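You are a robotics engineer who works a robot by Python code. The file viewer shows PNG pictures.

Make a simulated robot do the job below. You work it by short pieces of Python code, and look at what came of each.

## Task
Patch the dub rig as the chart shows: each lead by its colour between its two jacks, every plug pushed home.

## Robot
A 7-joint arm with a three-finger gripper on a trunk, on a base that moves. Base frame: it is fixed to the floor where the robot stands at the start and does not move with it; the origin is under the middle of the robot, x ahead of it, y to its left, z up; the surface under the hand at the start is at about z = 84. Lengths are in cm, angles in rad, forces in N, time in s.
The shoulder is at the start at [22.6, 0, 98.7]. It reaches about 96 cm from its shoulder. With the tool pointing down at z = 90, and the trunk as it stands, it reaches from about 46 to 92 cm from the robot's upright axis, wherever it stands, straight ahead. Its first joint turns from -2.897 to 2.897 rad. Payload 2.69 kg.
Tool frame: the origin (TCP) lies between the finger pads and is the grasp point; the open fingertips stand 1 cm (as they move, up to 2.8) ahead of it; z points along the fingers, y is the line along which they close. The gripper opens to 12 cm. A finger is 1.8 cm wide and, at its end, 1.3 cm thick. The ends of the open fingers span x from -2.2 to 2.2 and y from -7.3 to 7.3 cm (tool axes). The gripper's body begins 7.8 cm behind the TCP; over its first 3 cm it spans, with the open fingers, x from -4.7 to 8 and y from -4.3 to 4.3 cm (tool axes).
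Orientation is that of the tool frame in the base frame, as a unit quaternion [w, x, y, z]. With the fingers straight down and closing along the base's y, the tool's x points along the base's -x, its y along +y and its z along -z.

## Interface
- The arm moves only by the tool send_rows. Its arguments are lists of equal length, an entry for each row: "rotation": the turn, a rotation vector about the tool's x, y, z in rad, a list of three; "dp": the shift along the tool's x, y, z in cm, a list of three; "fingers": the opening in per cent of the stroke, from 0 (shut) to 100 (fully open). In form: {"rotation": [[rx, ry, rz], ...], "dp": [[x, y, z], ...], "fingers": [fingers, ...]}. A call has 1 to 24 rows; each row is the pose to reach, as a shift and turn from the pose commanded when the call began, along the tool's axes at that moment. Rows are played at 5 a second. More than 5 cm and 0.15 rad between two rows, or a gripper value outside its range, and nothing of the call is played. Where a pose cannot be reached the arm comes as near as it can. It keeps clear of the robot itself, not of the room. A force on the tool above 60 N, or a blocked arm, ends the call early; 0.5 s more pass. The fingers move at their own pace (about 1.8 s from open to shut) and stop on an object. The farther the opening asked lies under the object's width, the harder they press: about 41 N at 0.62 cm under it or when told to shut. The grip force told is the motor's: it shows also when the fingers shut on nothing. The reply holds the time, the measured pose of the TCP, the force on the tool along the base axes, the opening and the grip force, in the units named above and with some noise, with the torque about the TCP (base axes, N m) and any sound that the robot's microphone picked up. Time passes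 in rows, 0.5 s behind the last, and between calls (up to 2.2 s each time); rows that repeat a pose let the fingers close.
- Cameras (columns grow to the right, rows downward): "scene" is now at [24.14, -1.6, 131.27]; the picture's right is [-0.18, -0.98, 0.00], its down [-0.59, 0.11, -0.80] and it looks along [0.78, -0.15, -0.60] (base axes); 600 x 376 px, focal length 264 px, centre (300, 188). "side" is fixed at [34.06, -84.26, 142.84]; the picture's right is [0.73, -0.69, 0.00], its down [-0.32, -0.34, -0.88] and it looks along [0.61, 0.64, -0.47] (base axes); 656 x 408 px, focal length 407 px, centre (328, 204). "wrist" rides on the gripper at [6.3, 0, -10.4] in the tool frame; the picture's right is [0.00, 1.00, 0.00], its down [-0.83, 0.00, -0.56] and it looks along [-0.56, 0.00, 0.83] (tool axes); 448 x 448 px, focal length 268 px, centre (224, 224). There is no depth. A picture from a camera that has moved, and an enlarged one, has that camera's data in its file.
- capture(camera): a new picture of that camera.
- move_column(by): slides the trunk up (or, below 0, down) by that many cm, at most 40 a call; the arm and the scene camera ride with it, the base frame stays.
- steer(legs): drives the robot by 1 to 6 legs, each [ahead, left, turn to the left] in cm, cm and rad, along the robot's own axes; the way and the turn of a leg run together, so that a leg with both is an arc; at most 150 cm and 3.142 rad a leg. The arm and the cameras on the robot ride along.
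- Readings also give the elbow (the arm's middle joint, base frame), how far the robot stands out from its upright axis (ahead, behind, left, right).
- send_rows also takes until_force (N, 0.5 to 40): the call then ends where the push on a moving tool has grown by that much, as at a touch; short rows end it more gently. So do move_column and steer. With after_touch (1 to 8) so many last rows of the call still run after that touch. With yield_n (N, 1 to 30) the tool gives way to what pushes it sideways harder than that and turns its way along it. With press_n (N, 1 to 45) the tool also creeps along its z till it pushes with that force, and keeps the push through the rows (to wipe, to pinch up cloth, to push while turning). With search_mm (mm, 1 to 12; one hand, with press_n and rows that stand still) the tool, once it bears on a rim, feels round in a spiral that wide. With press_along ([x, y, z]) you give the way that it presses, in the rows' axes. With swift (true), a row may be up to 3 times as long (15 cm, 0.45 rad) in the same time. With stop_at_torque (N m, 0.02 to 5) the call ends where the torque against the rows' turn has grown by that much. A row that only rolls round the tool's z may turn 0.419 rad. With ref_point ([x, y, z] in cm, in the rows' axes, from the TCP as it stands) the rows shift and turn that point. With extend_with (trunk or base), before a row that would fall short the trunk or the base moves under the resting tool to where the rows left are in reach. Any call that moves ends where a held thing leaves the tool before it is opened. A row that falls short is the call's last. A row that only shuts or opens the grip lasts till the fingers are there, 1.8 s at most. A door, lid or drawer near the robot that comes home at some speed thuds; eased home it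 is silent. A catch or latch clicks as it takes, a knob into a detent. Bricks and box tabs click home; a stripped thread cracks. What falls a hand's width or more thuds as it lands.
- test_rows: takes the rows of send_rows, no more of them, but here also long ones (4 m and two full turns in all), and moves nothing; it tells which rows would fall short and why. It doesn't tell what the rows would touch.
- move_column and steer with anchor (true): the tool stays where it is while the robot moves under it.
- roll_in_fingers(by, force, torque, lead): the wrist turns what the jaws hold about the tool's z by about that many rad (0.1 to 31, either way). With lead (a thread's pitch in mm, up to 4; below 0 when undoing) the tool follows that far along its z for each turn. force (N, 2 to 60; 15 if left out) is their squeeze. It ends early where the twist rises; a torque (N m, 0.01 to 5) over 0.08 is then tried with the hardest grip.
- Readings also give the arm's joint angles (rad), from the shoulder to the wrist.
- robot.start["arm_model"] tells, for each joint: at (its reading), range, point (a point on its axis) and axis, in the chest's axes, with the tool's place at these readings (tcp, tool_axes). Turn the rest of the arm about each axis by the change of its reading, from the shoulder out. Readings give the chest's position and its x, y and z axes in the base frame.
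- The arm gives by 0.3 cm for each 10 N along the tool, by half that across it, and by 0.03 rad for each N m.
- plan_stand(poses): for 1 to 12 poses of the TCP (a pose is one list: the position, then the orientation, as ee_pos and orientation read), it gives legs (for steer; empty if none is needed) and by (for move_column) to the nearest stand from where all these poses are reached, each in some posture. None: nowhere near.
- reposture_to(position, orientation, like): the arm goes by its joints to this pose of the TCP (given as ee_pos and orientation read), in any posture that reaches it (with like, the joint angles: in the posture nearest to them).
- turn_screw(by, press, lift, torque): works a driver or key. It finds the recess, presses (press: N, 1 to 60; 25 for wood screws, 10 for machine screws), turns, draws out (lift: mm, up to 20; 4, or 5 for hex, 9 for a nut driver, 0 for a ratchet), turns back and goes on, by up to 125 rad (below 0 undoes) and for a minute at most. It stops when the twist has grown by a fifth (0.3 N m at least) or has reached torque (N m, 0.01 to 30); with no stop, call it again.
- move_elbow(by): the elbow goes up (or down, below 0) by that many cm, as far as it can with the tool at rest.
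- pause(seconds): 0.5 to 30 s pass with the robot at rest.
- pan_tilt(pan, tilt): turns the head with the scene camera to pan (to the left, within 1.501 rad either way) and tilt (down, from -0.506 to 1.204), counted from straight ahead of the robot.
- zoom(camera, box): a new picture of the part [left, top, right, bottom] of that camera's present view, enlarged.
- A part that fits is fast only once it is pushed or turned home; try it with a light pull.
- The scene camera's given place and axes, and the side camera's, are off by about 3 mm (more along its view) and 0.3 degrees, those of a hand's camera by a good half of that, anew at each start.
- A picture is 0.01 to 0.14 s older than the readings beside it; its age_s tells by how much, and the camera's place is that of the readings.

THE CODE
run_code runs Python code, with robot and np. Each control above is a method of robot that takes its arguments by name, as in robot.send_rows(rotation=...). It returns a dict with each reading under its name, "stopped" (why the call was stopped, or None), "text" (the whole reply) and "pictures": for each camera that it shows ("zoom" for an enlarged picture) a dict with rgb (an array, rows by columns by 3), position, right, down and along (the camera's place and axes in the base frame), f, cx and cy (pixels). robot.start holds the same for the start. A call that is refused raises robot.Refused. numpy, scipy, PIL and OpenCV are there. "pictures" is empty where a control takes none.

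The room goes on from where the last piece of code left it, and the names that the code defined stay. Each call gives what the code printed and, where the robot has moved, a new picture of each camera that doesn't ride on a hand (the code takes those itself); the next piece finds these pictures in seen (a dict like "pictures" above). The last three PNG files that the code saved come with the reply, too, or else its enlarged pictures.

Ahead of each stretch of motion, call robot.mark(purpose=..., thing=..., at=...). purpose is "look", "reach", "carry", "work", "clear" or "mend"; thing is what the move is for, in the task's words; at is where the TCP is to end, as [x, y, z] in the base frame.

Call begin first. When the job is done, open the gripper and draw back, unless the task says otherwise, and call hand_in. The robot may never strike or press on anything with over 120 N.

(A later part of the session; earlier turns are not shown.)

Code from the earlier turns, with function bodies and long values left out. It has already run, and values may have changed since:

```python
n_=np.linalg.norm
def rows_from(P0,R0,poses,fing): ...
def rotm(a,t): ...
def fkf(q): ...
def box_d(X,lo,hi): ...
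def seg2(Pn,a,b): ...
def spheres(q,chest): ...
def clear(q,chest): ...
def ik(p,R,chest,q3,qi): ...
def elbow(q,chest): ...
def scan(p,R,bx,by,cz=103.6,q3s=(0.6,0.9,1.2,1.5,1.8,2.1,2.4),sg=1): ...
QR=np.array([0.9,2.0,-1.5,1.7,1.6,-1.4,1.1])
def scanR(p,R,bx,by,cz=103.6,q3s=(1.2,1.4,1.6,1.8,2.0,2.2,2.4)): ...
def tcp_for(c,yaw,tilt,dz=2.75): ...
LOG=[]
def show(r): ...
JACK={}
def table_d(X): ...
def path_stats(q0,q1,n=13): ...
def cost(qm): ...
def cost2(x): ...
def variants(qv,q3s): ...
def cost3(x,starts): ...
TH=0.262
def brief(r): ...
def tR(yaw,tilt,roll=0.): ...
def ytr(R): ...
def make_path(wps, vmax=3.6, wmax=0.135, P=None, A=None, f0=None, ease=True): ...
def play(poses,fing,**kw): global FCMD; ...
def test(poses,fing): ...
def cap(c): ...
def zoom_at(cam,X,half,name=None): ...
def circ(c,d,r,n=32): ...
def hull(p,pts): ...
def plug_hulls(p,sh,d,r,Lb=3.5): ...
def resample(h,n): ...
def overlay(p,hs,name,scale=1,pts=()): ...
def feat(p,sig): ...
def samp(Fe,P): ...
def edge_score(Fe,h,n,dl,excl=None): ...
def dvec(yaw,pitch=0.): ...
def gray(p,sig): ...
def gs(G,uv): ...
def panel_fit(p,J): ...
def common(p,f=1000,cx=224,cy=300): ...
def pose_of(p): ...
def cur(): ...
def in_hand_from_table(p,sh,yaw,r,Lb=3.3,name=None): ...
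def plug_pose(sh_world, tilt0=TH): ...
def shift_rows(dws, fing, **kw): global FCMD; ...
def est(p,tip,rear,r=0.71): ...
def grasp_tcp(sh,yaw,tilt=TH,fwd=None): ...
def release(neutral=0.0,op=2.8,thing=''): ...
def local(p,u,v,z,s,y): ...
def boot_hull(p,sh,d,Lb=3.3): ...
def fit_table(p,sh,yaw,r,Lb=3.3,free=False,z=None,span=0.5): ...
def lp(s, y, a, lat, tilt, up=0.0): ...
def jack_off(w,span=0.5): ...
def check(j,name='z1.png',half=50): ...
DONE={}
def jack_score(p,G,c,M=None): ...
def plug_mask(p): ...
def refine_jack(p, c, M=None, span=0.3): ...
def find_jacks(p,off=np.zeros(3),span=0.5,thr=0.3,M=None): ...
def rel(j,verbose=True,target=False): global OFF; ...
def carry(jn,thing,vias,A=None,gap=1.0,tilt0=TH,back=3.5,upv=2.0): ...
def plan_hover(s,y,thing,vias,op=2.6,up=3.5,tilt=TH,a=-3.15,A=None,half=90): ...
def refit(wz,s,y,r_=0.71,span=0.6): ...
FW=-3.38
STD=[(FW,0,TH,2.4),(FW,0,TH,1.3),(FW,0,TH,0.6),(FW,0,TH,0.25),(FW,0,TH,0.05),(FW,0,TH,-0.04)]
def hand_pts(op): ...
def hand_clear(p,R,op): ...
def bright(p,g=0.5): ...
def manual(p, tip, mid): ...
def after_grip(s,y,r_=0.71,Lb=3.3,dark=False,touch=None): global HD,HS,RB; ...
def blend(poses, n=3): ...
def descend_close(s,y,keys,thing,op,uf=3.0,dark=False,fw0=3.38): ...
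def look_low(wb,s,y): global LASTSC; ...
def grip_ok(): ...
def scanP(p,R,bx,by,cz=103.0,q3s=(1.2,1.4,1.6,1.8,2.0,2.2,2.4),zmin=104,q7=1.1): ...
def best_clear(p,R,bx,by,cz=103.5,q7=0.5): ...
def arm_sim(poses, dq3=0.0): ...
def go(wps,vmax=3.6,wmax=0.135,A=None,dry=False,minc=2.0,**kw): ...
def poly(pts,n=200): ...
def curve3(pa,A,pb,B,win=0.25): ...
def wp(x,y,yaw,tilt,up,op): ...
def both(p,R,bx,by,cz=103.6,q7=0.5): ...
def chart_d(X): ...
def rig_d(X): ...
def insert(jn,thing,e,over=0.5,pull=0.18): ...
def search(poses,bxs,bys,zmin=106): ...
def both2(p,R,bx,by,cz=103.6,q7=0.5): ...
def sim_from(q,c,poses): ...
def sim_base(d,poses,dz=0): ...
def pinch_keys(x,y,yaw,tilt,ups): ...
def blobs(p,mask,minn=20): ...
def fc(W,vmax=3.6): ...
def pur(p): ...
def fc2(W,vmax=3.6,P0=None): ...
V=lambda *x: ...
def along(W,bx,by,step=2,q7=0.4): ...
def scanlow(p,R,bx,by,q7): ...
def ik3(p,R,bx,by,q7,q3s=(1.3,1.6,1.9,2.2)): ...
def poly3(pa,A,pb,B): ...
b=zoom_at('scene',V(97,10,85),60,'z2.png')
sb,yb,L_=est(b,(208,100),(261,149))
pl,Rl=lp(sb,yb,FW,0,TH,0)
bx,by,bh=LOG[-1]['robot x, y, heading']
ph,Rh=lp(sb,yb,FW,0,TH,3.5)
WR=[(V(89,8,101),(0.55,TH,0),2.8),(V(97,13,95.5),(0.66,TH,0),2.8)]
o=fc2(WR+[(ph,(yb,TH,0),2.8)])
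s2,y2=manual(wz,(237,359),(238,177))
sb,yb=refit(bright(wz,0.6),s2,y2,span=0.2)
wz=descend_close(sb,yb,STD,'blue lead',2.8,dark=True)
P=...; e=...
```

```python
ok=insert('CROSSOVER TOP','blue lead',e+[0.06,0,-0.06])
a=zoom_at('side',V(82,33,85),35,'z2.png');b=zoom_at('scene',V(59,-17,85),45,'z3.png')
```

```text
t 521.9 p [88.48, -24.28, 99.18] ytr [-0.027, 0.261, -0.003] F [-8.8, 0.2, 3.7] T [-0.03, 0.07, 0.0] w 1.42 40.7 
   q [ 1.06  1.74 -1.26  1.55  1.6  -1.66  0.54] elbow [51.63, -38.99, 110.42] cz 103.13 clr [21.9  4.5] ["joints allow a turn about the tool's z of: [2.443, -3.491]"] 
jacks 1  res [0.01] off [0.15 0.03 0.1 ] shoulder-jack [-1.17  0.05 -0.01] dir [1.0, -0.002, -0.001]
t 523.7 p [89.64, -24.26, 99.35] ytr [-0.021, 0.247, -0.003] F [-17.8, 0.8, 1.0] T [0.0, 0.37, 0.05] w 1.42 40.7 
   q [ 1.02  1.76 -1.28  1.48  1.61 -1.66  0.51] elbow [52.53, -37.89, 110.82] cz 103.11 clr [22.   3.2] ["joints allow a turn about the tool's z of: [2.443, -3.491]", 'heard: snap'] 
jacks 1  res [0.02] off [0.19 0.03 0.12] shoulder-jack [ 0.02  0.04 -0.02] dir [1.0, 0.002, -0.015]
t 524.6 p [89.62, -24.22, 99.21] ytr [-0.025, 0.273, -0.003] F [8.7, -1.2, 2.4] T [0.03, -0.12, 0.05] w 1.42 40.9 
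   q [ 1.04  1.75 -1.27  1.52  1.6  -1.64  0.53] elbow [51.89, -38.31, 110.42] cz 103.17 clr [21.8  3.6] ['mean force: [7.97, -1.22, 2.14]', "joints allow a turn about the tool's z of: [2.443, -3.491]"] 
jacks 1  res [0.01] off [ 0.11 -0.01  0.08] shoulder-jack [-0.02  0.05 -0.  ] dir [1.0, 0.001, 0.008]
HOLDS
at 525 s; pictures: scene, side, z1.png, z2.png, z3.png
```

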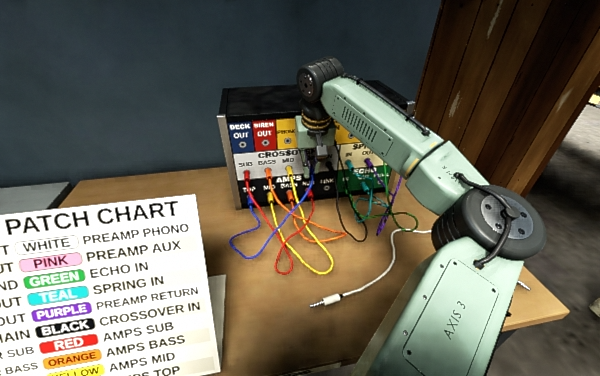

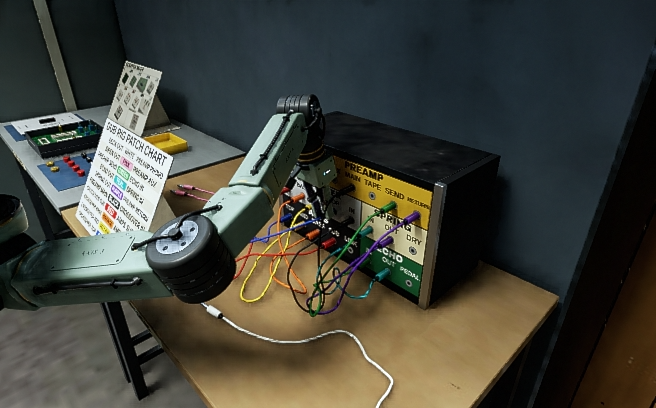

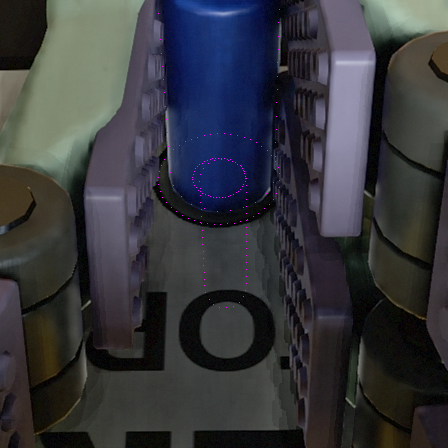

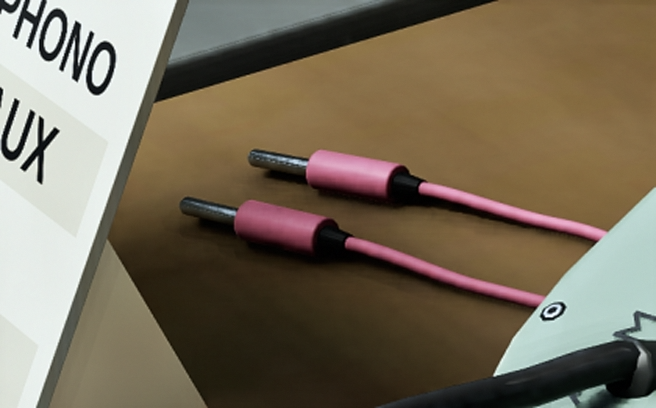

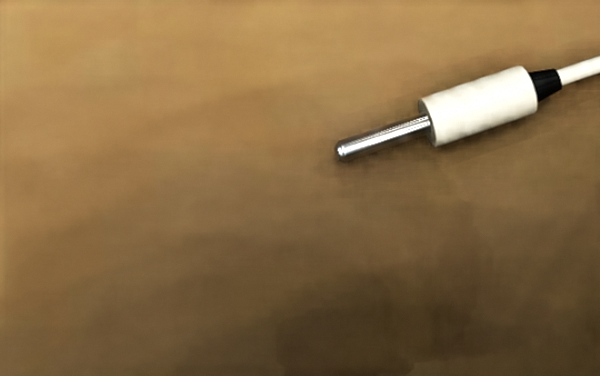

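```python
sw1,yw1,L_=est(b,(338,152),(529,87));print('long',sw1,yw1,L_)
print('pink',est(a,(249,157),(398,184)),est(a,(181,206),(326,239)))
c=zoom_at('scene',V(57,-64,85),30,'z1.png')
```

```text
long [ 60.49 -21.28  84.71] 1.7260226176916107 6.370297593471713
pink (array([83.24, 36.46, 84.71]), np.float64(2.0270576587421862), np.float64(6.328806711624128)) (array([79.6 , 34.25, 84.71]), np.float64(1.968740556055349), np.float64(6.336832066777254))
at 525 s; pictures: z1.png
```

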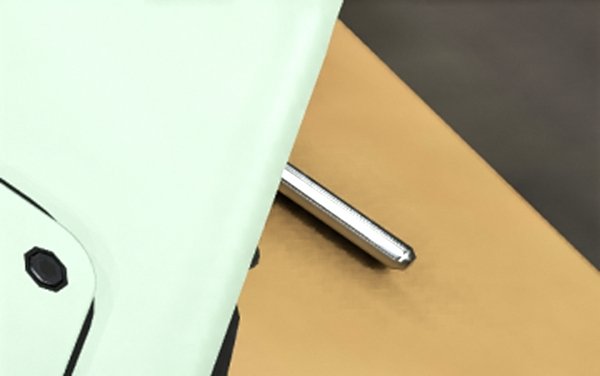

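```python
sw,yw=manual(c,(410,262),(284,178));print(sw,yw)
ph,Rh=lp(sw,yw,FW,0,TH,3.5)
P,R=cur()
WR=[(P+[-1.8,0,3],(0,TH,0),2.8),(V(83,-24.5,106.5),(-0.1,TH,0),2.8),(V(72,-33,108),(-0.7,TH,0),2.8),(V(65,-49,103),(-1.7,TH,0),2.8),(V(62,-60,96),(-2.5,TH,0),2.8)]
o=fc2(WR+[(ph,(yw,TH,0),2.8)])
```

```text
[ 57.87 -63.96  84.71] -2.7337985934772755
every row is in reach min chart,rig,elbz,err,hang,table [ 21.7   4.2 109.6   0.   41.   18.8] err 0.01 [ 1.59  1.75 -1.53  1.24  1.54 -1.86  2.36]
at 525 s; pictures: scene, side
```

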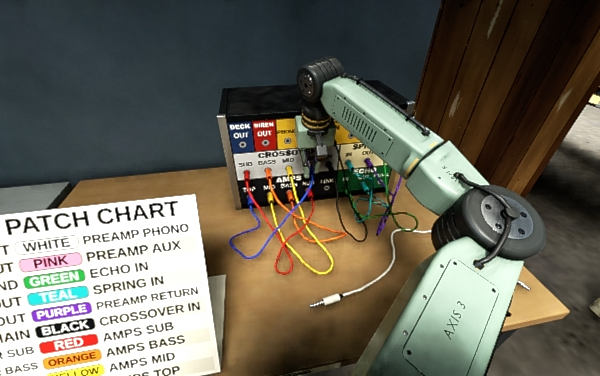

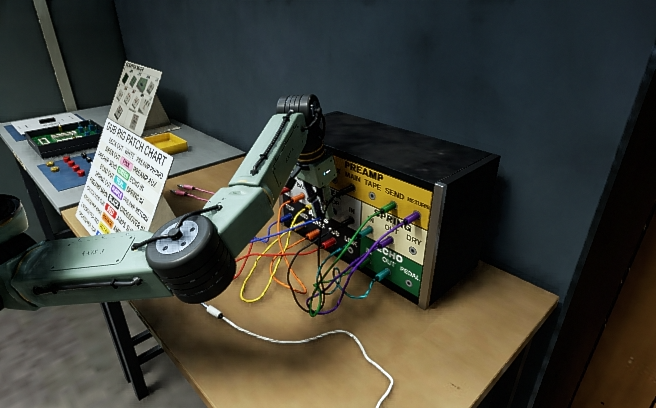

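```python
release(0.25,2.8,'blue lead');P,R=cur();WR[0]=(P+[-1.8,0,3],(0,TH,0),2.8)
wz=plan_hover(sw,yw,'white lead',WR,op=2.8,a=FW)
```

```text
t 525.2 p [89.44, -24.39, 99.04] ytr [-0.022, 0.265, -0.001] F [0.0, -1.2, 0.9] T [0.01, -0.03, -0.01] w 2.82 0.2 
   q [ 1.04  1.75 -1.27  1.51  1.6  -1.65  0.53] elbow [52.08, -38.02, 110.57] cz 103.1 clr [21.8  3.5] ["joints allow a turn about the tool's z of: [2.443, -3.491]"] 
rows 25 hand rig/chart [ 0.5 20.7] arm chart/rig [21.9  4.2] elbow z end 109.6
t 528.4 p [67.21, -42.76, 105.71] ytr [-1.297, 0.264, 0.001] F [0.2, 0.3, 0.0] T [0.01, -0.02, 0.0] w 2.82 0.1 
   q [ 1.64  1.89 -1.15  1.8   1.72 -1.88  1.51] elbow [32.27, -43.75, 115.9] cz 103.24 clr [21.9 23.9] ["joints allow a turn about the tool's z of: [1.222, -4.538]"] 
t 531.3 p [61.0, -62.56, 90.75] ytr [-2.736, 0.26, -0.002] F [0.6, -0.2, -0.4] T [-0.02, -0.02, 0.02] w 2.82 0.1 
   q [ 1.6   1.79 -1.59  1.25  1.61 -1.81  2.37] elbow [33.74, -44.94, 111.1] cz 103.23 clr [21.8 21.3] ["joints allow a turn about the tool's z of: [0.524, -5.236]"]
at 531 s; pictures: scene, side, z1.png
```

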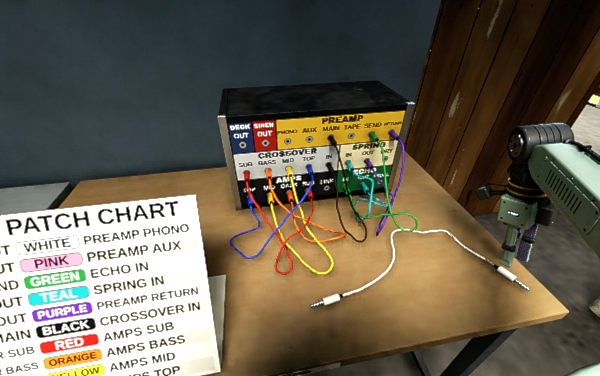

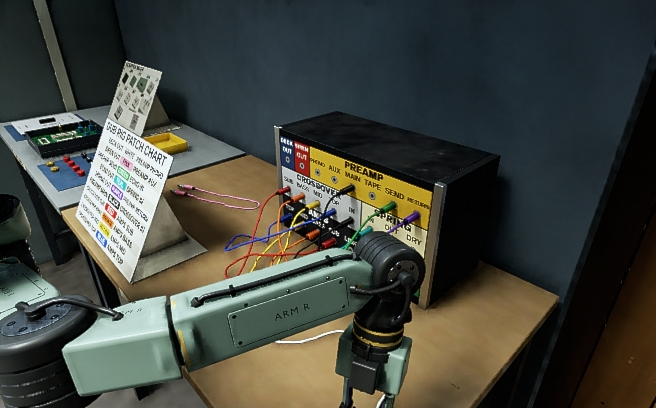

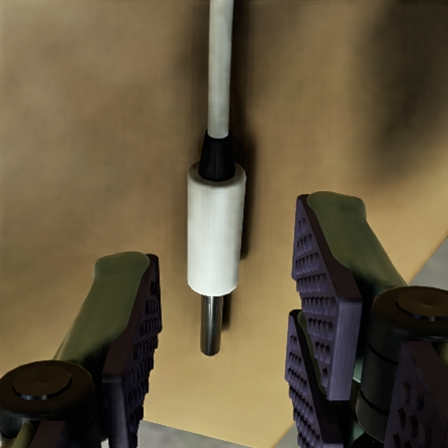

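```python
s2,y2=manual(wz,(210,355),(217,176));sw,yw=refit(wz,s2,y2,span=0.2);print(s2,y2)
wz=descend_close(sw,yw,STD,'white lead',2.8,dark=False)
if wz is not None and grip_ok():
    P,R=cur()
    robot.mark(purpose='carry',thing='white lead',at=plug_pose(JACK['PREAMP PHONO'])[0].tolist())
    W=[(P+[-0.8,1.0,4.5],(-2.6,TH,0),0),(V(57.5,-54,102),(-1.9,0.3,0),0),(V(60,-43,111),(-1.1,0.4,0),0)]
    o=fc2(W)
    if o[:,3].max()<0.3: r=go(W)
    b=zoom_at('scene',V(68,-40,88),100,'z1.png')
```

```text
plug [ 57.77 -63.66  84.71] -2.774 score 9.8
[ 57.75 -63.66  84.71] -2.7756376219799437
t 533.7 p [60.86, -62.48, 87.25] ytr [-2.776, 0.26, 0.003] F [-0.5, 0.7, 0.1] T [0.01, -0.03, 0.01] w 2.82 0.1 
   q [ 1.61  1.74 -1.61  1.28  1.57 -1.78  2.43] elbow [33.51, -45.25, 109.32] cz 103.21 clr [21.8 21.6] ["joints allow a turn about the tool's z of: [0.524, -5.411]", "stopped in row 6: the force on the tool changed by as much as was asked; the commanded pose now lies on the row's line, as far along as the tool got"] STOP:stopped in row 6: the force on the tool changed by as much as was asked; the commanded pose now lies on the row's line, as far along as the tool got
forward 3.37 left 0.0 dyaw -0.004 up 0.02 score 9.5
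t 534.9 p [60.86, -62.48, 87.24] ytr [-2.776, 0.26, 0.003] F [-0.5, -0.3, 0.3] T [0.0, 0.0, -0.01] w 1.45 41.2 
   q [ 1.61  1.74 -1.61  1.28  1.57 -1.78  2.43] elbow [33.57, -45.06, 109.11] cz 103.21 clr [21.8 21.6] ['mean force: [0.23, -0.06, 0.1]', "joints allow a turn about the tool's z of: [0.524, -5.411]"] 
HS [-2.58 -0.08  3.33] HD [-0.967, -0.013, 0.255] P [ 60.97 -62.55  87.27] forward 3.35
every row is in reach min chart,rig,elbz,err,hang,table [ 21.6  21.4 109.5   0.   38.2  16.2] err 0.01 [ 1.92  1.95 -0.97  1.97  1.79 -1.82  1.26]
rows 15 hand rig/chart [22.1 32.3] arm chart/rig [21.6 21.4] elbow z end 118.5
t 538.3 p [60.14, -42.79, 111.01] ytr [-1.111, 0.399, -0.009] F [0.0, -0.5, -0.5] T [0.0, 0.01, 0.01] w 1.45 40.5 
   q [ 1.88  1.93 -0.96  1.96  1.76 -1.86  1.29] elbow [24.2, -41.82, 117.76] cz 103.08 clr [21.7 33.4] ["joints allow a turn about the tool's z of: [0.0, -4.189]"]
at 539 s; pictures: scene, side, z3.png, z2.png, z1.png
```

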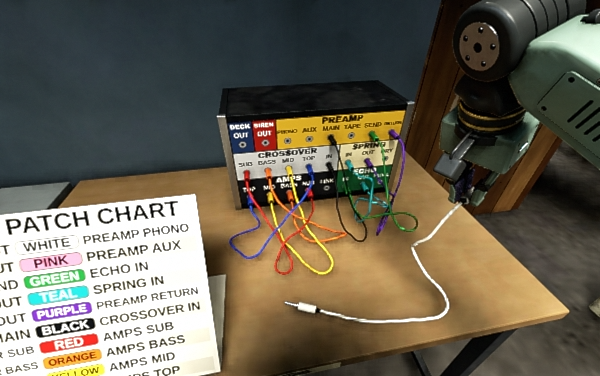

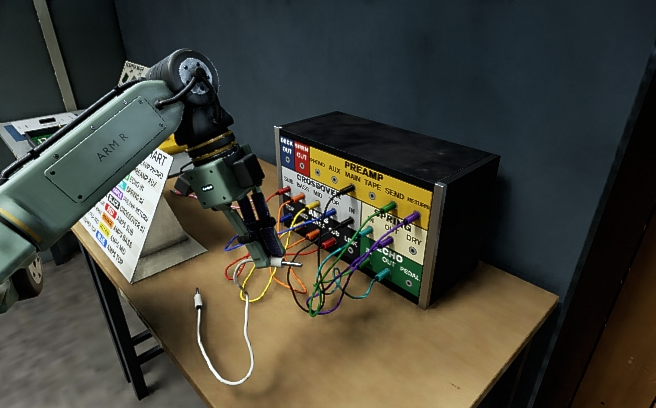

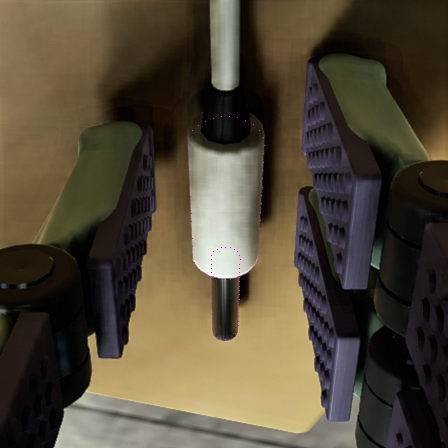

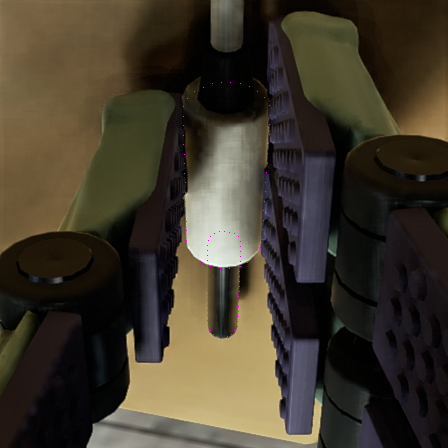

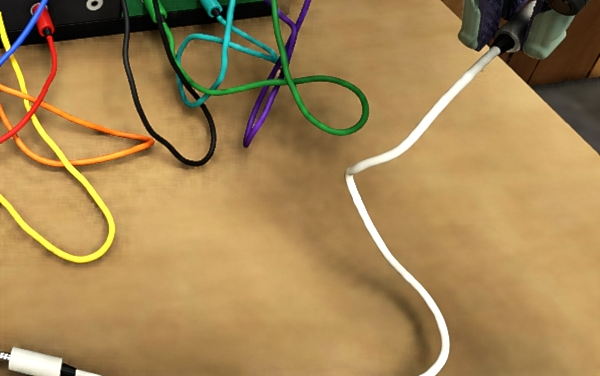

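```python
e=carry('PREAMP PHONO','white lead',[(V(68,-30,112),(-0.55,0.33,0),0),(V(76,-21.5,110.5),(-0.12,TH,0),0)],back=3.0,upv=1.0)
```

```text
rows 13 hand rig/chart [ 3.9 16.8] arm chart/rig [20.6 11.2] elbow z end 116.8
t 542.3 p [85.63, -18.86, 107.53] ytr [0.012, 0.261, 0.0] F [-0.4, 0.9, -0.8] T [0.02, 0.01, -0.01] w 1.45 41.3 
   q [ 1.04  1.92 -1.2   1.56  1.78 -1.71  0.61] elbow [51.11, -36.83, 116.76] cz 103.24 clr [21.8 11.4] ["joints allow a turn about the tool's z of: [2.443, -3.491]"] 
jacks 4 T res [0.07 0.01 0.11 0.01] off [ 0.08  0.13 -0.  ] shoulder-jack [-3.91  0.03  0.15] dir [1.0, 0.005, 0.003]
at 542 s; pictures: scene, side, z1.png
```

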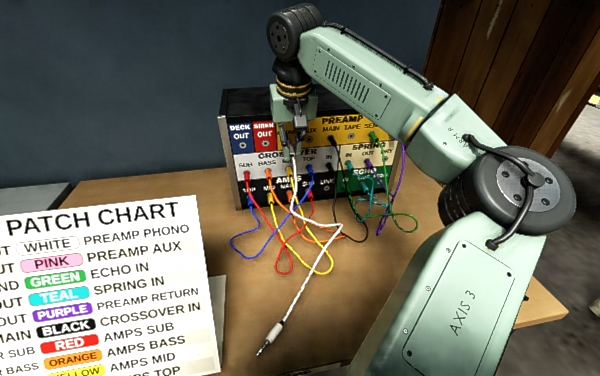

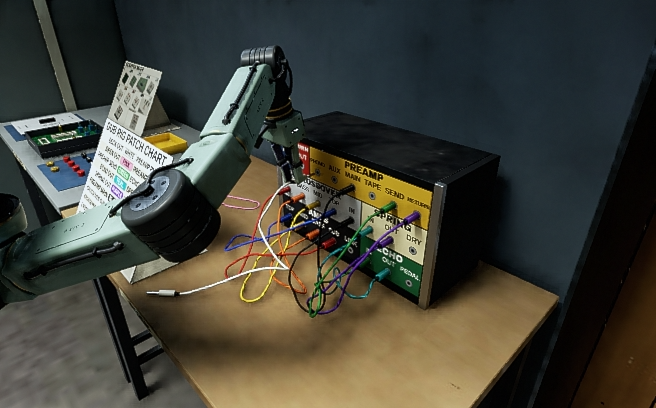

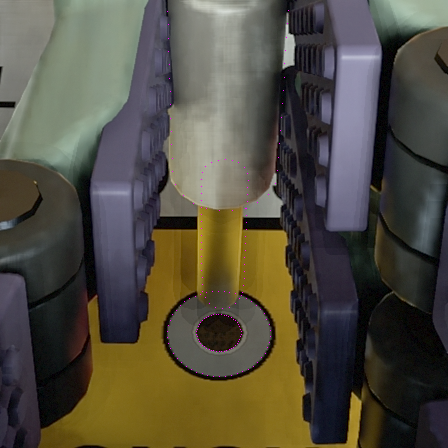

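```python
ok=insert('PREAMP PHONO','white lead',e+[0,-0.05,0])
a=zoom_at('side',V(55,-14,85),45,'z2.png');b=zoom_at('scene',V(55,-14,85),50,'z3.png')
```

```text
t 544.1 p [88.23, -18.76, 107.45] ytr [0.014, 0.257, 0.002] F [-3.9, 0.5, 1.3] T [0.04, 0.06, 0.04] w 1.45 40.3 
   q [ 0.96  1.92 -1.23  1.45  1.75 -1.71  0.56] elbow [53.09, -35.24, 116.66] cz 103.25 clr [22.   9.4] ["joints allow a turn about the tool's z of: [2.443, -3.491]"] 
jacks 3  res [0.09 0.   0.08] off [ 0.08  0.12 -0.01] shoulder-jack [-1.25  0.05  0.11] dir [1.0, 0.008, 0.001]
t 545.8 p [89.64, -18.73, 107.55] ytr [0.014, 0.247, 0.002] F [-14.4, 0.7, 1.8] T [0.02, 0.26, 0.06] w 1.45 40.7 
   q [ 0.93  1.93 -1.26  1.39  1.76 -1.71  0.53] elbow [54.03, -34.26, 116.83] cz 103.31 clr [22.   8.6] ["joints allow a turn about the tool's z of: [2.443, -3.491]", 'heard: snap'] 
jacks 4  res [0.05 0.03 0.01 0.06] off [-0.03  0.11 -0.02] shoulder-jack [0.01 0.03 0.13] dir [1.0, 0.005, -0.01]
t 546.7 p [89.48, -18.85, 107.43] ytr [0.01, 0.267, 0.003] F [5.3, 0.0, 1.4] T [0.0, -0.11, 0.03] w 1.45 40.6 
   q [ 0.95  1.92 -1.25  1.42  1.75 -1.69  0.55] elbow [53.41, -34.98, 116.65] cz 103.31 clr [21.9  8.8] ['mean force: [4.76, -0.35, 1.37]', "joints allow a turn about the tool's z of: [2.443, -3.491]"] 
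jacks 4  res [0.07 0.04 0.02 0.09] off [ 0.09  0.17 -0.06] shoulder-jack [0.   0.02 0.09] dir [1.0, 0.005, 0.009]
HOLDS
at 547 s; pictures: scene, side, z1.png, z2.png, z3.png
```

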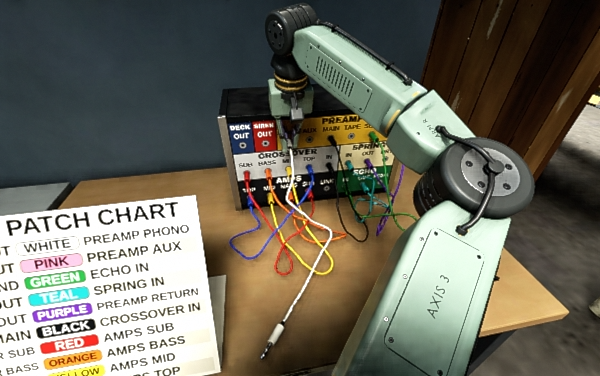

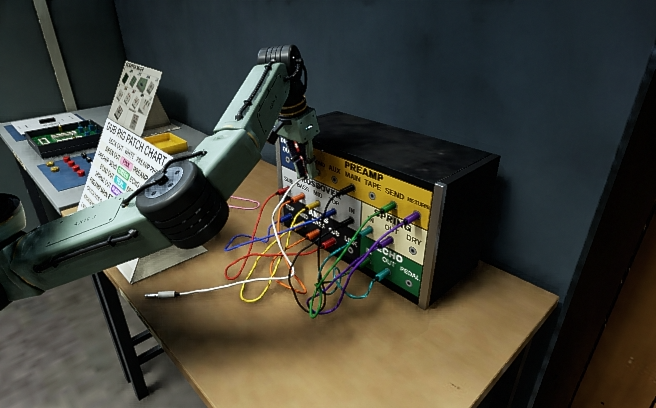

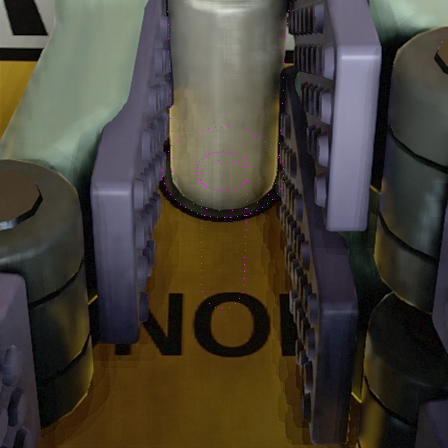

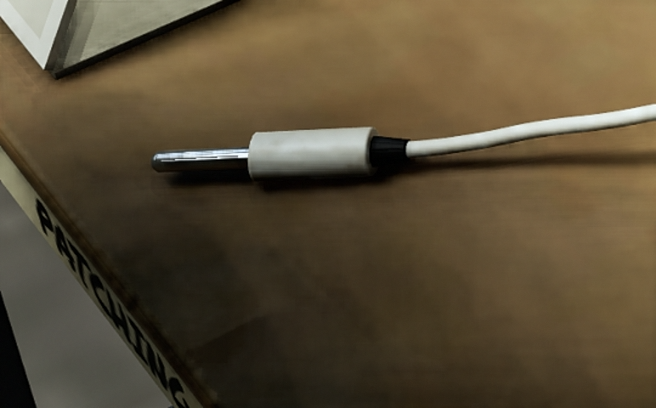

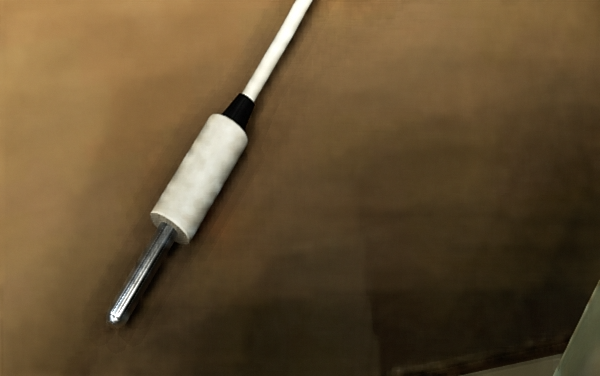

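```python
print(est(a,(152,162),(373,152)),est(b,(114,323),(229,125)))
s1,y1,_=est(a,(152,162),(373,152));s2,y2,_=est(b,(114,323),(229,125));sw=(s1+s2)/2;yw=(y1+y2)/2
ph,Rh=lp(sw,yw,FW,0,TH,3.5);print(ph,hand_clear(ph,Rh,2.8))
P,R=cur()
WR=[(P+[-1.8,0,3],(0,TH,0),2.8),(V(80,-19,111.5),(0.3,TH,0),2.8),(V(68,-19,106.5),(1.3,TH,0),2.8),(V(60,-16,97),(2.2,TH,0),2.8)]
o=fc2(WR+[(ph,(yw,TH,0),2.8)])
if o[:,3].max()<0.3 and o[:,:2].min()>3:
    release(0.15,2.8,'white lead')
    wz=plan_hover(sw,yw,'white lead',WR,op=2.8,a=FW)
```

```text
(array([ 54.41, -10.21,  84.71]), np.float64(2.451551326154753), np.float64(6.347455296690535)) (array([54.72, -9.97, 84.71]), np.float64(2.4694399886646714), np.float64(6.368357422140528))
[ 57.14 -12.28  90.81] (25.5, 7.1)
every row is in reach min chart,rig,elbz,err,hang,table [ 9.9  9.6 96.2  0.  32.8  5.8] err 0.02 [ 1.29  1.33 -1.11  2.39  2.03 -1.99 -1.25]
t 547.5 p [89.4, -18.84, 107.41] ytr [0.013, 0.259, 0.004] F [0.7, -0.5, 0.7] T [-0.01, 0.0, -0.01] w 2.77 0.2 
   q [ 0.94  1.92 -1.25  1.41  1.75 -1.7   0.54] elbow [53.59, -34.83, 116.69] cz 103.25 clr [22.   8.8] ["joints allow a turn about the tool's z of: [2.443, -3.491]"] 
rows 22 hand rig/chart [0.5 7.1] arm chart/rig [9.9 9.6] elbow z end 96.1
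t 552.3 p [57.2, -12.32, 90.95] ytr [2.461, 0.258, -0.0] F [0.2, 0.0, 0.0] T [-0.01, -0.03, 0.01] w 2.77 0.1 
   q [ 1.4   1.62 -1.24  2.39  2.11 -1.72 -1.39] elbow [40.65, -44.55, 106.28] cz 103.0 clr [10. 24.] ["joints allow a turn about the tool's z of: [1.396, -1.745]"]
at 552 s; pictures: scene, side, z1.png
```

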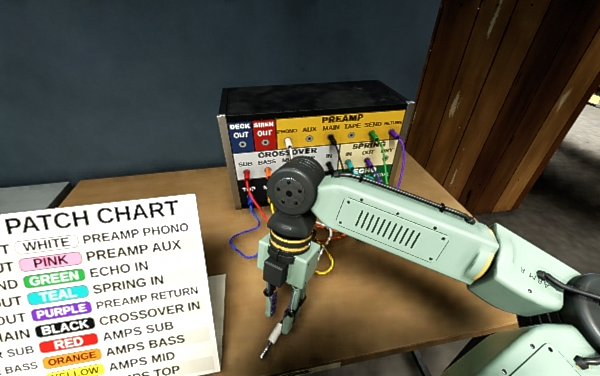

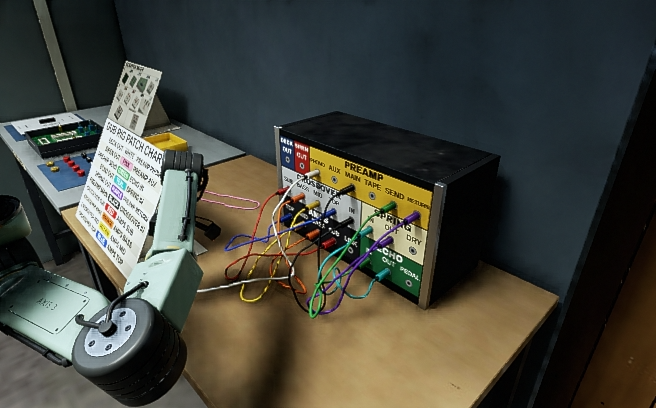

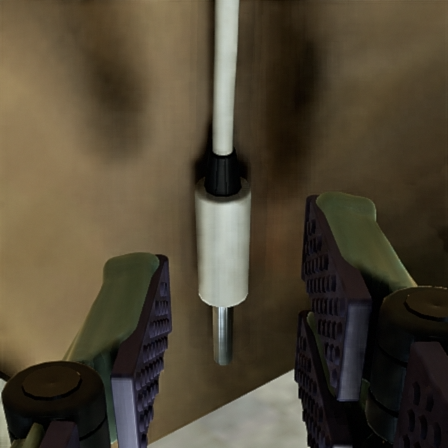

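```python
s2,y2=manual(wz,(223,365),(223,192));sw,yw=refit(wz,s2,y2,span=0.2);print(s2,y2)
wz=descend_close(sw,yw,STD,'white lead',2.8,dark=False)
if wz is not None and grip_ok():
    P,R=cur()
    vias=[(P+[1.2,-1.2,4.5],(2.3,TH,0),0),(V(64,-16,102.5),(1.55,TH,0),0),(V(72.5,-13.5,109),(0.7,TH,0),0)]
    e=carry('DECK OUT','white lead',vias,back=4.0,upv=1.2)
```

```text
plug [54.28 -9.81 84.71] 2.454 score 8.2
[54.22 -9.76 84.71] 2.4540673225285765
t 554.9 p [56.92, -11.78, 87.26] ytr [2.451, 0.259, 0.004] F [-0.3, -1.3, 0.6] T [0.04, 0.02, 0.02] w 2.77 0.0 
   q [ 1.4   1.57 -1.35  2.43  2.   -1.67 -1.37] elbow [40.97, -44.72, 104.29] cz 103.47 clr [ 9.1 24.4] ["joints allow a turn about the tool's z of: [1.92, -1.745]", "stopped in row 6: the force on the tool changed by as much as was asked; the commanded pose now lies on the row's line, as far along as the tool got"] STOP:stopped in row 6: the force on the tool changed by as much as was asked; the commanded pose now lies on the row's line, as far along as the tool got
forward 3.45 left 0.06 dyaw -0.002 up 0.02 score 7.8
t 556.0 p [56.92, -11.78, 87.26] ytr [2.451, 0.259, 0.004] F [0.0, 0.0, 0.0] T [0.0, 0.02, 0.01] w 1.47 41.0 
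   q [ 1.4   1.57 -1.35  2.43  2.   -1.67 -1.37] elbow [40.97, -44.72, 104.29] cz 103.48 clr [ 9.1 24.4] ['mean force: [-0.03, 0.12, 0.03]', "joints allow a turn about the tool's z of: [1.92, -1.745]"] 
HS [-2.65 -0.03  3.34] HD [-0.967, 0.004, 0.255] P [ 57.07 -11.96  87.27] forward 3.42
rows 22 hand rig/chart [3.9 7.1] arm chart/rig [ 9.6 11.2] elbow z end 123.4
t 560.8 p [85.6, -7.6, 107.32] ytr [-0.016, 0.253, 0.002] F [1.1, -0.7, 0.3] T [-0.01, 0.0, 0.02] w 1.47 40.5 
   q [ 0.85  1.98 -1.26  1.6   1.81 -1.67  0.85] elbow [55.39, -31.9, 118.85] cz 103.6 clr [16.1 11. ] ["joints allow a turn about the tool's z of: [2.094, -3.84]"] 
jacks 1 T res [0.] off [ 0.    0.11 -0.05] shoulder-jack [-3.7   0.07 -0.15] dir [1.0, -0.006, -0.005]
at 561 s; pictures: scene, side, z3.png, z2.png, z1.png
```

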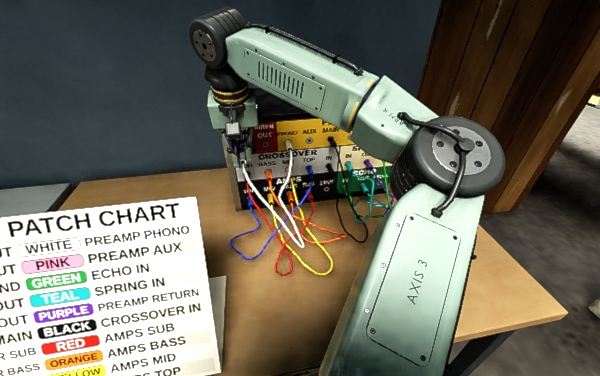

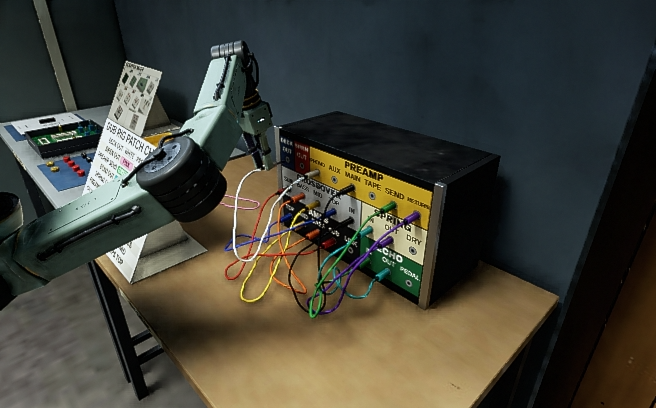

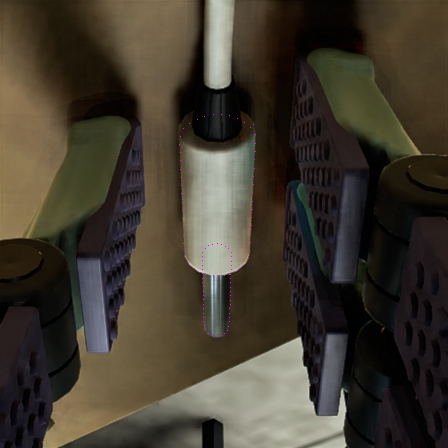

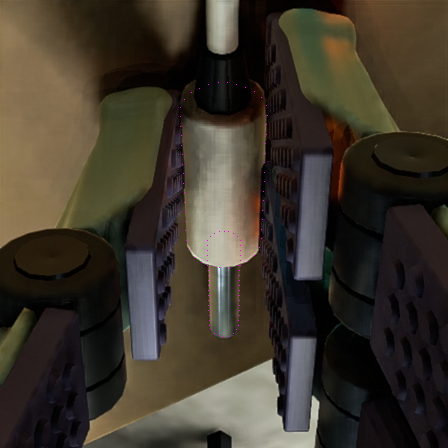

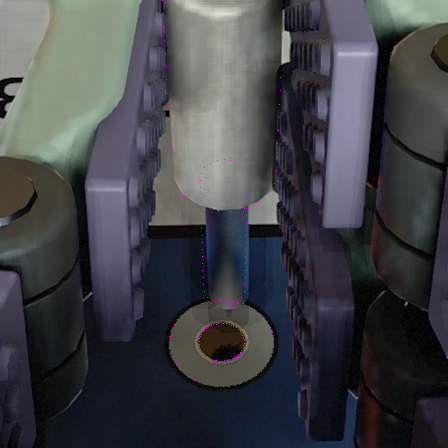

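```python
ok=insert('DECK OUT','white lead',e+[-0.08,0.03,0.05])
sF,yF=V(83.25,36.55,84.71),2.025;sN,yN=V(79.65,34.6,84.71),2.02
for nm,(s,y) in dict(F=(sF,yF),N=(sN,yN)).items():
    pl,Rl=lp(s,y,FW,0,TH,0);print(nm,pl,hand_clear(pl,Rl,2.8))
    for bx,by in [(20,-8),(23,-12),(26,-12),(26,-16),(29,-16),(29,-12),(32,-16),(29,-20)]: print(nm,bx,by,ik3(pl,Rl,bx,by,-0.6,(1.1,1.3,1.6,1.9)))
```

```text
t 562.6 p [88.28, -7.71, 107.44] ytr [-0.012, 0.249, 0.003] F [-6.2, 1.0, 0.6] T [0.02, 0.18, 0.03] w 1.47 40.8 
   q [ 0.79  1.98 -1.29  1.48  1.79 -1.69  0.79] elbow [56.66, -30.52, 118.5] cz 103.61 clr [18.3  9.4] ["joints allow a turn about the tool's z of: [2.269, -3.665]"] 
jacks 1  res [0.01] off [0.05 0.08 0.01] shoulder-jack [-1.14 -0.05  0.01] dir [1.0, -0.002, -0.012]
t 564.3 p [89.46, -7.67, 107.48] ytr [-0.007, 0.244, 0.005] F [-11.8, 1.9, 1.1] T [0.04, 0.24, 0.08] w 1.47 40.9 
   q [ 0.75  1.97 -1.31  1.43  1.77 -1.7   0.76] elbow [57.6, -29.83, 118.34] cz 103.57 clr [18.8  8.7] ["joints allow a turn about the tool's z of: [2.269, -3.665]", 'heard: snap'] 
jacks 1  res [0.01] off [ 0.04  0.07 -0.01] shoulder-jack [-0.02 -0.01  0.06] dir [1.0, -0.0, -0.015]
t 565.2 p [89.45, -7.66, 107.29] ytr [-0.007, 0.257, 0.005] F [3.3, 2.8, 0.7] T [0.08, -0.07, 0.12] w 1.47 41.3 
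   q [ 0.77  1.98 -1.31  1.45  1.78 -1.67  0.77] elbow [57.06, -29.65, 118.92] cz 103.38 clr [18.8  8.7] ['mean force: [2.4, 2.66, 0.68]', "joints allow a turn about the tool's z of: [2.269, -3.665]"] 
jacks 1  res [0.01] off [ 0.02 -0.02  0.02] shoulder-jack [-0.   -0.04  0.04] dir [1.0, -0.001, -0.001]
HOLDS
F [84.66 33.48 87.31] (26.2, 10.3)
F 20 -8 [(96, 1.1, 8.0), (101, 2.5, 6.4), (110, 3.3, 6.3), (118, 3.0, 9.2)]
F 23 -12 [(96, 2.9, 6.0), (101, 4.4, 4.7), (110, 5.2, 4.5), (117, 4.4, 7.4)]
F 26 -12 [(95, 3.3, 3.6), (101, 4.7, 2.2), (110, 5.5, 2.4), (119, 4.6, 5.9)]
F 26 -16 [(96, 5.0, 4.2), (101, 6.5, 2.8), (110, 7.2, 2.8), (117, 6.5, 5.6)]
F 29 -16 [(96, 5.6, 1.4), (101, 7.0, 0.5), (110, 7.7, 0.4), (118, 6.9, 3.3)]
F 29 -12 [(95, 3.6, 0.8), (100, 4.9, -0.0), (111, 5.6, 0.0), (120, 4.7, 4.2)]
F 32 -16 [(95, 6.1, -1.4), (101, 7.4, -2.3), (111, 8.0, -2.2), (119, 7.3, 1.7)]
F 29 -20 [(97, 7.3, 2.4), (102, 8.7, 1.3), (109, 9.4, 1.2), (116, 8.8, 3.4)]
N [81.05 31.52 87.31] (25.2, 6.7)
N 20 -8 [(94, 2.3, 7.9), (100, 3.7, 6.2), (111, 4.9, 6.5), (120, 5.1, 10.6)]
N 23 -12 [(95, 4.2, 6.1), (101, 5.8, 4.4), (111, 6.6, 4.4), (120, 6.1, 8.6)]
N 26 -12 [(94, 4.2, 3.7), (100, 5.8, 2.3), (112, 6.5, 2.6), (121, 5.8, 7.8)]
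N 26 -16 [(95, 6.0, 4.1), (101, 7.6, 2.8), (111, 8.4, 2.7), (119, 7.7, 6.6)]
N 29 -16 [(94, 6.3, 1.3), (100, 7.8, 0.3), (111, 8.6, 0.5), (120, 7.8, 5.0)]
N 29 -12 [(93, 4.2, 0.9), (100, 5.7, -0.2), (112, 6.2, 0.3), (122, 5.5, 6.6)]
N 32 -16 [(94, 6.6, -1.4), (100, 8.0, -2.6), (112, 8.6, -2.3), (122, 7.9, 3.9)]
N 29 -20 [(95, 8.1, 2.1), (101, 9.7, 1.1), (110, 9.9, 1.3), (118, 9.8, 4.1)]
at 565 s; pictures: scene, side, z1.png
```

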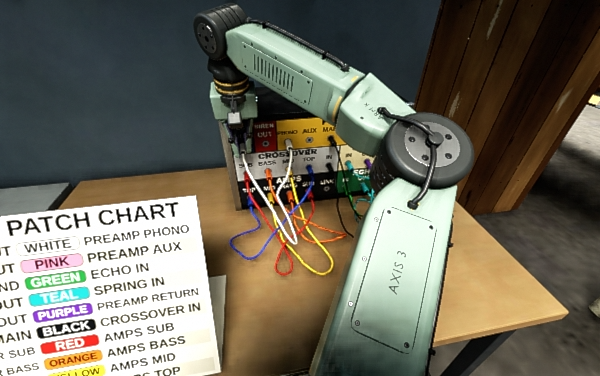

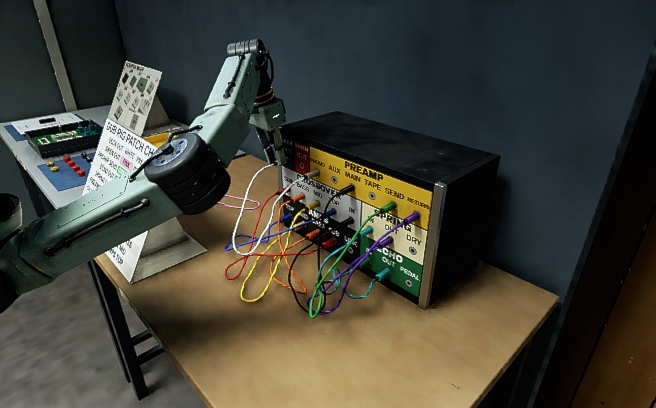

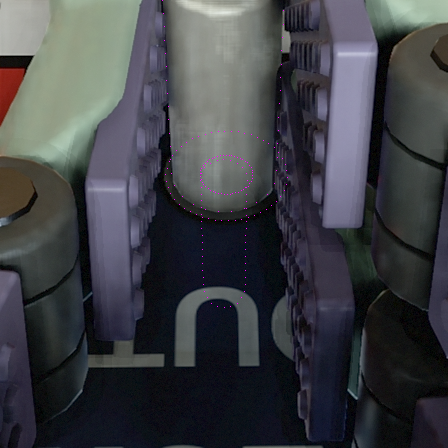

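```python
def plug_pts():
    A=[];B=[]
    for n in DONE:
        j=JACK[n];A+=[j+[-x,0,0] for x in (1,2.2,3.3,4.2)]
        B+=[j+[-dx,0,-dz] for dx,dz in ((6,0.2),(8,0.9),(10,2.3),(12,4.8))]
    return np.array(A),np.array(B)
PA,PB=plug_pts()
def clear4(q,chest):
    X,r=spheres(q,chest);c=clear(q,chest)
    return round(c[0],1),round(c[1],1),round(float((n_(X[:,None]-PA[None],axis=2)-r[:,None]).min()-0.71),1),round(float((n_(X[:,None]-PB[None],axis=2)-r[:,None]).min()-0.2),1)
def ik4(p,R,bx,by,q7,q3s=(1.3,1.6,1.9,2.1)):
    chest=np.array([bx+12.7,by,103.3]);qi=QR.copy();qi[6]=q7;out=[]
    for q3 in q3s:
        q,e=ik(np.array(p,float),R,chest,-q3,qi)
        if e<0.1: qi=q;out.append((round(elbow(q,chest)[2]),)+clear4(q,chest))
    return out
for nm,(s,y) in dict(F=(sF,yF),N=(sN,yN)).items():
    pl,Rl=lp(s,y,FW,0,TH,0)
    for bx,by in [(23,-12),(20,-12),(20,-16),(20,-20),(17,-16),(17,-20),(23,-22),(20,-24),(23,-26)]: print(nm,bx,by,ik4(pl,Rl,bx,by,-0.6))
```

```text
F 23 -12 [(101, 4.4, 4.7, 1.6, -3.0), (110, 5.2, 4.5, 2.0, -0.5), (117, 4.4, 7.4, 8.1, 7.3), (121, 4.4, 10.8, 12.7, 12.0)]
F 20 -12 [(102, 3.8, 6.7, 4.7, -1.4), (109, 4.6, 6.5, 4.9, 0.9), (116, 4.0, 8.7, 9.1, 7.6), (120, 4.2, 11.6, 13.1, 11.8)]
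F 20 -16 [(102, 4.7, 7.2, 5.6, -0.4), (109, 5.5, 7.0, 5.6, 1.2), (115, 4.9, 8.7, 8.6, 6.4), (118, 4.7, 11.0, 11.8, 10.2)]
F 20 -20 [(103, 3.2, 8.3, 7.2, 1.2), (108, 5.1, 8.0, 7.1, 2.2), (113, 4.1, 9.2, 8.8, 5.8), (116, 3.8, 10.9, 11.1, 8.8)]
F 17 -16 [(103, 1.4, 9.6, 8.7, 2.9), (108, 3.2, 9.4, 8.9, 3.7), (113, 2.5, 10.7, 10.8, 7.5), (116, 2.5, 12.5, 13.1, 10.6)]
F 17 -20 [(104, -0.5, 11.0, 10.2, 5.0), (108, 1.2, 10.8, 10.3, 5.1), (112, 0.6, 11.7, 11.7, 7.7), (114, 0.2, 12.9, 13.1, 9.8)]
F 23 -22 [(103, 5.6, 6.6, 4.7, -1.2), (108, 7.5, 6.3, 4.6, 0.2), (113, 6.4, 7.6, 6.7, 4.5), (116, 6.0, 9.4, 9.3, 7.7)]
F 20 -24 [(104, 0.7, 10.1, 9.2, 3.9), (107, 2.3, 9.9, 9.3, 3.9), (111, 1.4, 10.7, 10.2, 6.2), (113, 1.2, 11.8, 11.4, 8.0)]
F 23 -26 [(104, 3.0, 8.4, 7.3, 1.5), (108, 4.7, 8.2, 7.4, 2.0), (111, 3.7, 9.0, 8.0, 4.4), (113, 3.1, 10.1, 9.5, 6.6)]
N 23 -12 [(101, 5.8, 4.4, 1.7, -3.3), (111, 6.6, 4.4, 2.7, 0.9), (120, 6.1, 8.6, 10.5, 9.9)]
N 20 -12 [(101, 5.7, 6.3, 4.5, -2.3), (110, 6.5, 6.4, 5.1, 1.8), (119, 6.1, 9.7, 11.1, 9.9)]
N 20 -16 [(101, 6.5, 6.6, 4.8, -1.6), (110, 7.7, 6.6, 5.3, 1.6), (117, 7.1, 9.1, 10.0, 8.5), (121, 7.2, 12.2, 14.1, 12.8)]
N 20 -20 [(102, 5.6, 7.4, 5.5, -0.6), (109, 7.3, 7.2, 6.0, 1.8), (115, 6.5, 9.1, 9.4, 7.3), (119, 6.3, 11.6, 12.8, 11.2)]
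N 17 -16 [(102, 3.8, 8.8, 7.2, 1.3), (109, 5.5, 8.8, 7.8, 3.5), (116, 4.9, 10.8, 11.5, 9.0), (119, 5.3, 13.3, 14.9, 12.9)]
N 17 -20 [(102, 2.9, 9.7, 8.0, 2.6), (108, 4.5, 9.6, 8.4, 3.9), (114, 3.9, 11.0, 11.4, 8.2), (117, 3.9, 13.0, 14.0, 11.5)]
N 23 -22 [(102, 7.8, 5.7, 3.7, -2.7), (109, 9.3, 5.5, 3.8, 0.2), (115, 8.4, 7.5, 7.7, 6.2), (119, 8.0, 10.1, 11.3, 10.1)]
N 20 -24 [(103, 4.3, 8.5, 6.7, 1.0), (108, 5.9, 8.4, 7.1, 2.6), (113, 5.2, 9.7, 9.6, 6.6), (116, 4.8, 11.5, 12.0, 9.7)]
N 23 -26 [(103, 6.3, 7.0, 4.9, -1.1), (108, 7.8, 6.7, 5.3, 1.0), (114, 7.0, 8.1, 7.7, 5.4), (116, 6.4, 10.0, 10.4, 8.7)]
at 565 s; pictures: none, as the robot has not moved
```

```python
release(0.08,2.8,'white lead');P,R=cur()
r=go([(P+[-1.8,0,3],(0,TH,0),2.8),(V(85,0,111.5),(0.35,TH,0),2.8)])
robot.mark(purpose='reach',thing='pink lead',at=lp(sN,yN,FW,0,TH,0)[0].tolist())
bx,by,bh=LOG[-1]['robot x, y, heading']
r=brief(robot.steer(legs=[[18-bx,-16-by,0]],anchor=True));print(LOG[-1]['robot x, y, heading'])
def fc4(W,vmax=3.6):
    poses,fing=make_path(W,vmax);q=np.array(LOG[-1]['joint angles'],float);c=cur()[0]-fkf(q)[0];out=[]
    for pz in poses:
        o,q=sim_from(q,c,[pz]);out.append((*clear4(q,c),round(o[0,2]),round(o[0,3],1)))
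    out=np.array(out);print(test(poses,fing)[:150],'min chart,rig,plugs,leads,elbz',out.min(0),'err',out[:,5].max());return out
ph,Rh=lp(sN,yN,FW,0,TH,3.5)
WR=[(V(84.5,12,106),(1.0,TH,0),2.8),(V(83.5,24,98),(1.7,TH,0),2.8)]
o=fc4(WR+[(ph,(yN,TH,0),2.8)]);print(o.tolist())
```

```text
t 566.6 p [89.33, -7.76, 107.24] ytr [-0.007, 0.257, 0.005] F [0.5, -0.8, -0.3] T [-0.07, 0.01, 0.03] w 2.8 0.0 
   q [ 0.77  1.98 -1.31  1.45  1.78 -1.67  0.77] elbow [56.86, -29.82, 118.56] cz 103.39 clr [18.7  8.8] ["joints allow a turn about the tool's z of: [2.269, -3.665]"] 
rows 6 hand rig/chart [ 0.7 11.3] arm chart/rig [17.7  9.6] elbow z end 120.0
t 568.3 p [85.14, -0.07, 111.72] ytr [0.338, 0.255, -0.005] F [0.0, 0.3, 0.1] T [0.0, 0.03, -0.01] w 2.8 0.1 
   q [ 0.69  2.01 -1.2   1.48  1.86 -1.73  0.59] elbow [58.27, -27.17, 120.16] cz 103.38 clr [17.8 14.6] ["joints allow a turn about the tool's z of: [2.443, -3.491]"] 
t 571.1 p [85.18, -0.38, 111.7] ytr [0.334, 0.258, -0.003] F [0.0, -0.1, 1.2] T [0.05, -0.01, 0.01] w 2.8 0.0 
   q [ 0.7   2.08 -1.12  1.75  1.97 -1.71  0.88] elbow [66.67, -33.79, 122.25] cz 103.33 clr [17.4 14.6]  
[18.71, -16.23, 0.002]
every row is in reach min chart,rig,plugs,leads,elbz [  6.2   6.7   6.1   1.4 107.    0. ] err 0.0
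[[17.4, 14.5, 19.7, 17.6, 122.0, 0.0], [17.3, 14.1, 18.5, 16.5, 121.0, 0.0], [16.7, 13.7, 17.0, 14.9, 121.0, 0.0], [16.0, 13.5, 15.5, 13.5, 120.0, 0.0], [15.5, 13.5, 14.2, 12.2, 119.0, 0.0], [14.9, 13.4, 13.1, 11.1, 118.0, 0.0], [14.2, 12.1, 12.2, 10.3, 117.0, 0.0], [13.4, 10.8, 10.7, 8.6, 116.0, 0.0], [12.7, 9.6, 9.3, 6.9, 114.0, 0.0], [12.0, 8.5, 8.2, 5.5, 113.0, 0.0], [11.4, 7.4, 7.5, 4.5, 112.0, 0.0], [9.9, 6.8, 7.0, 4.3, 111.0, 0.0], [8.6, 6.7, 6.2, 4.0, 110.0, 0.0], [7.4, 7.1, 6.1, 2.5, 108.0, 0.0], [6.7, 7.6, 6.3, 1.6, 108.0, 0.0], [6.2, 7.9, 6.5, 1.4, 107.0, 0.0]]
at 571 s; pictures: scene, side
```

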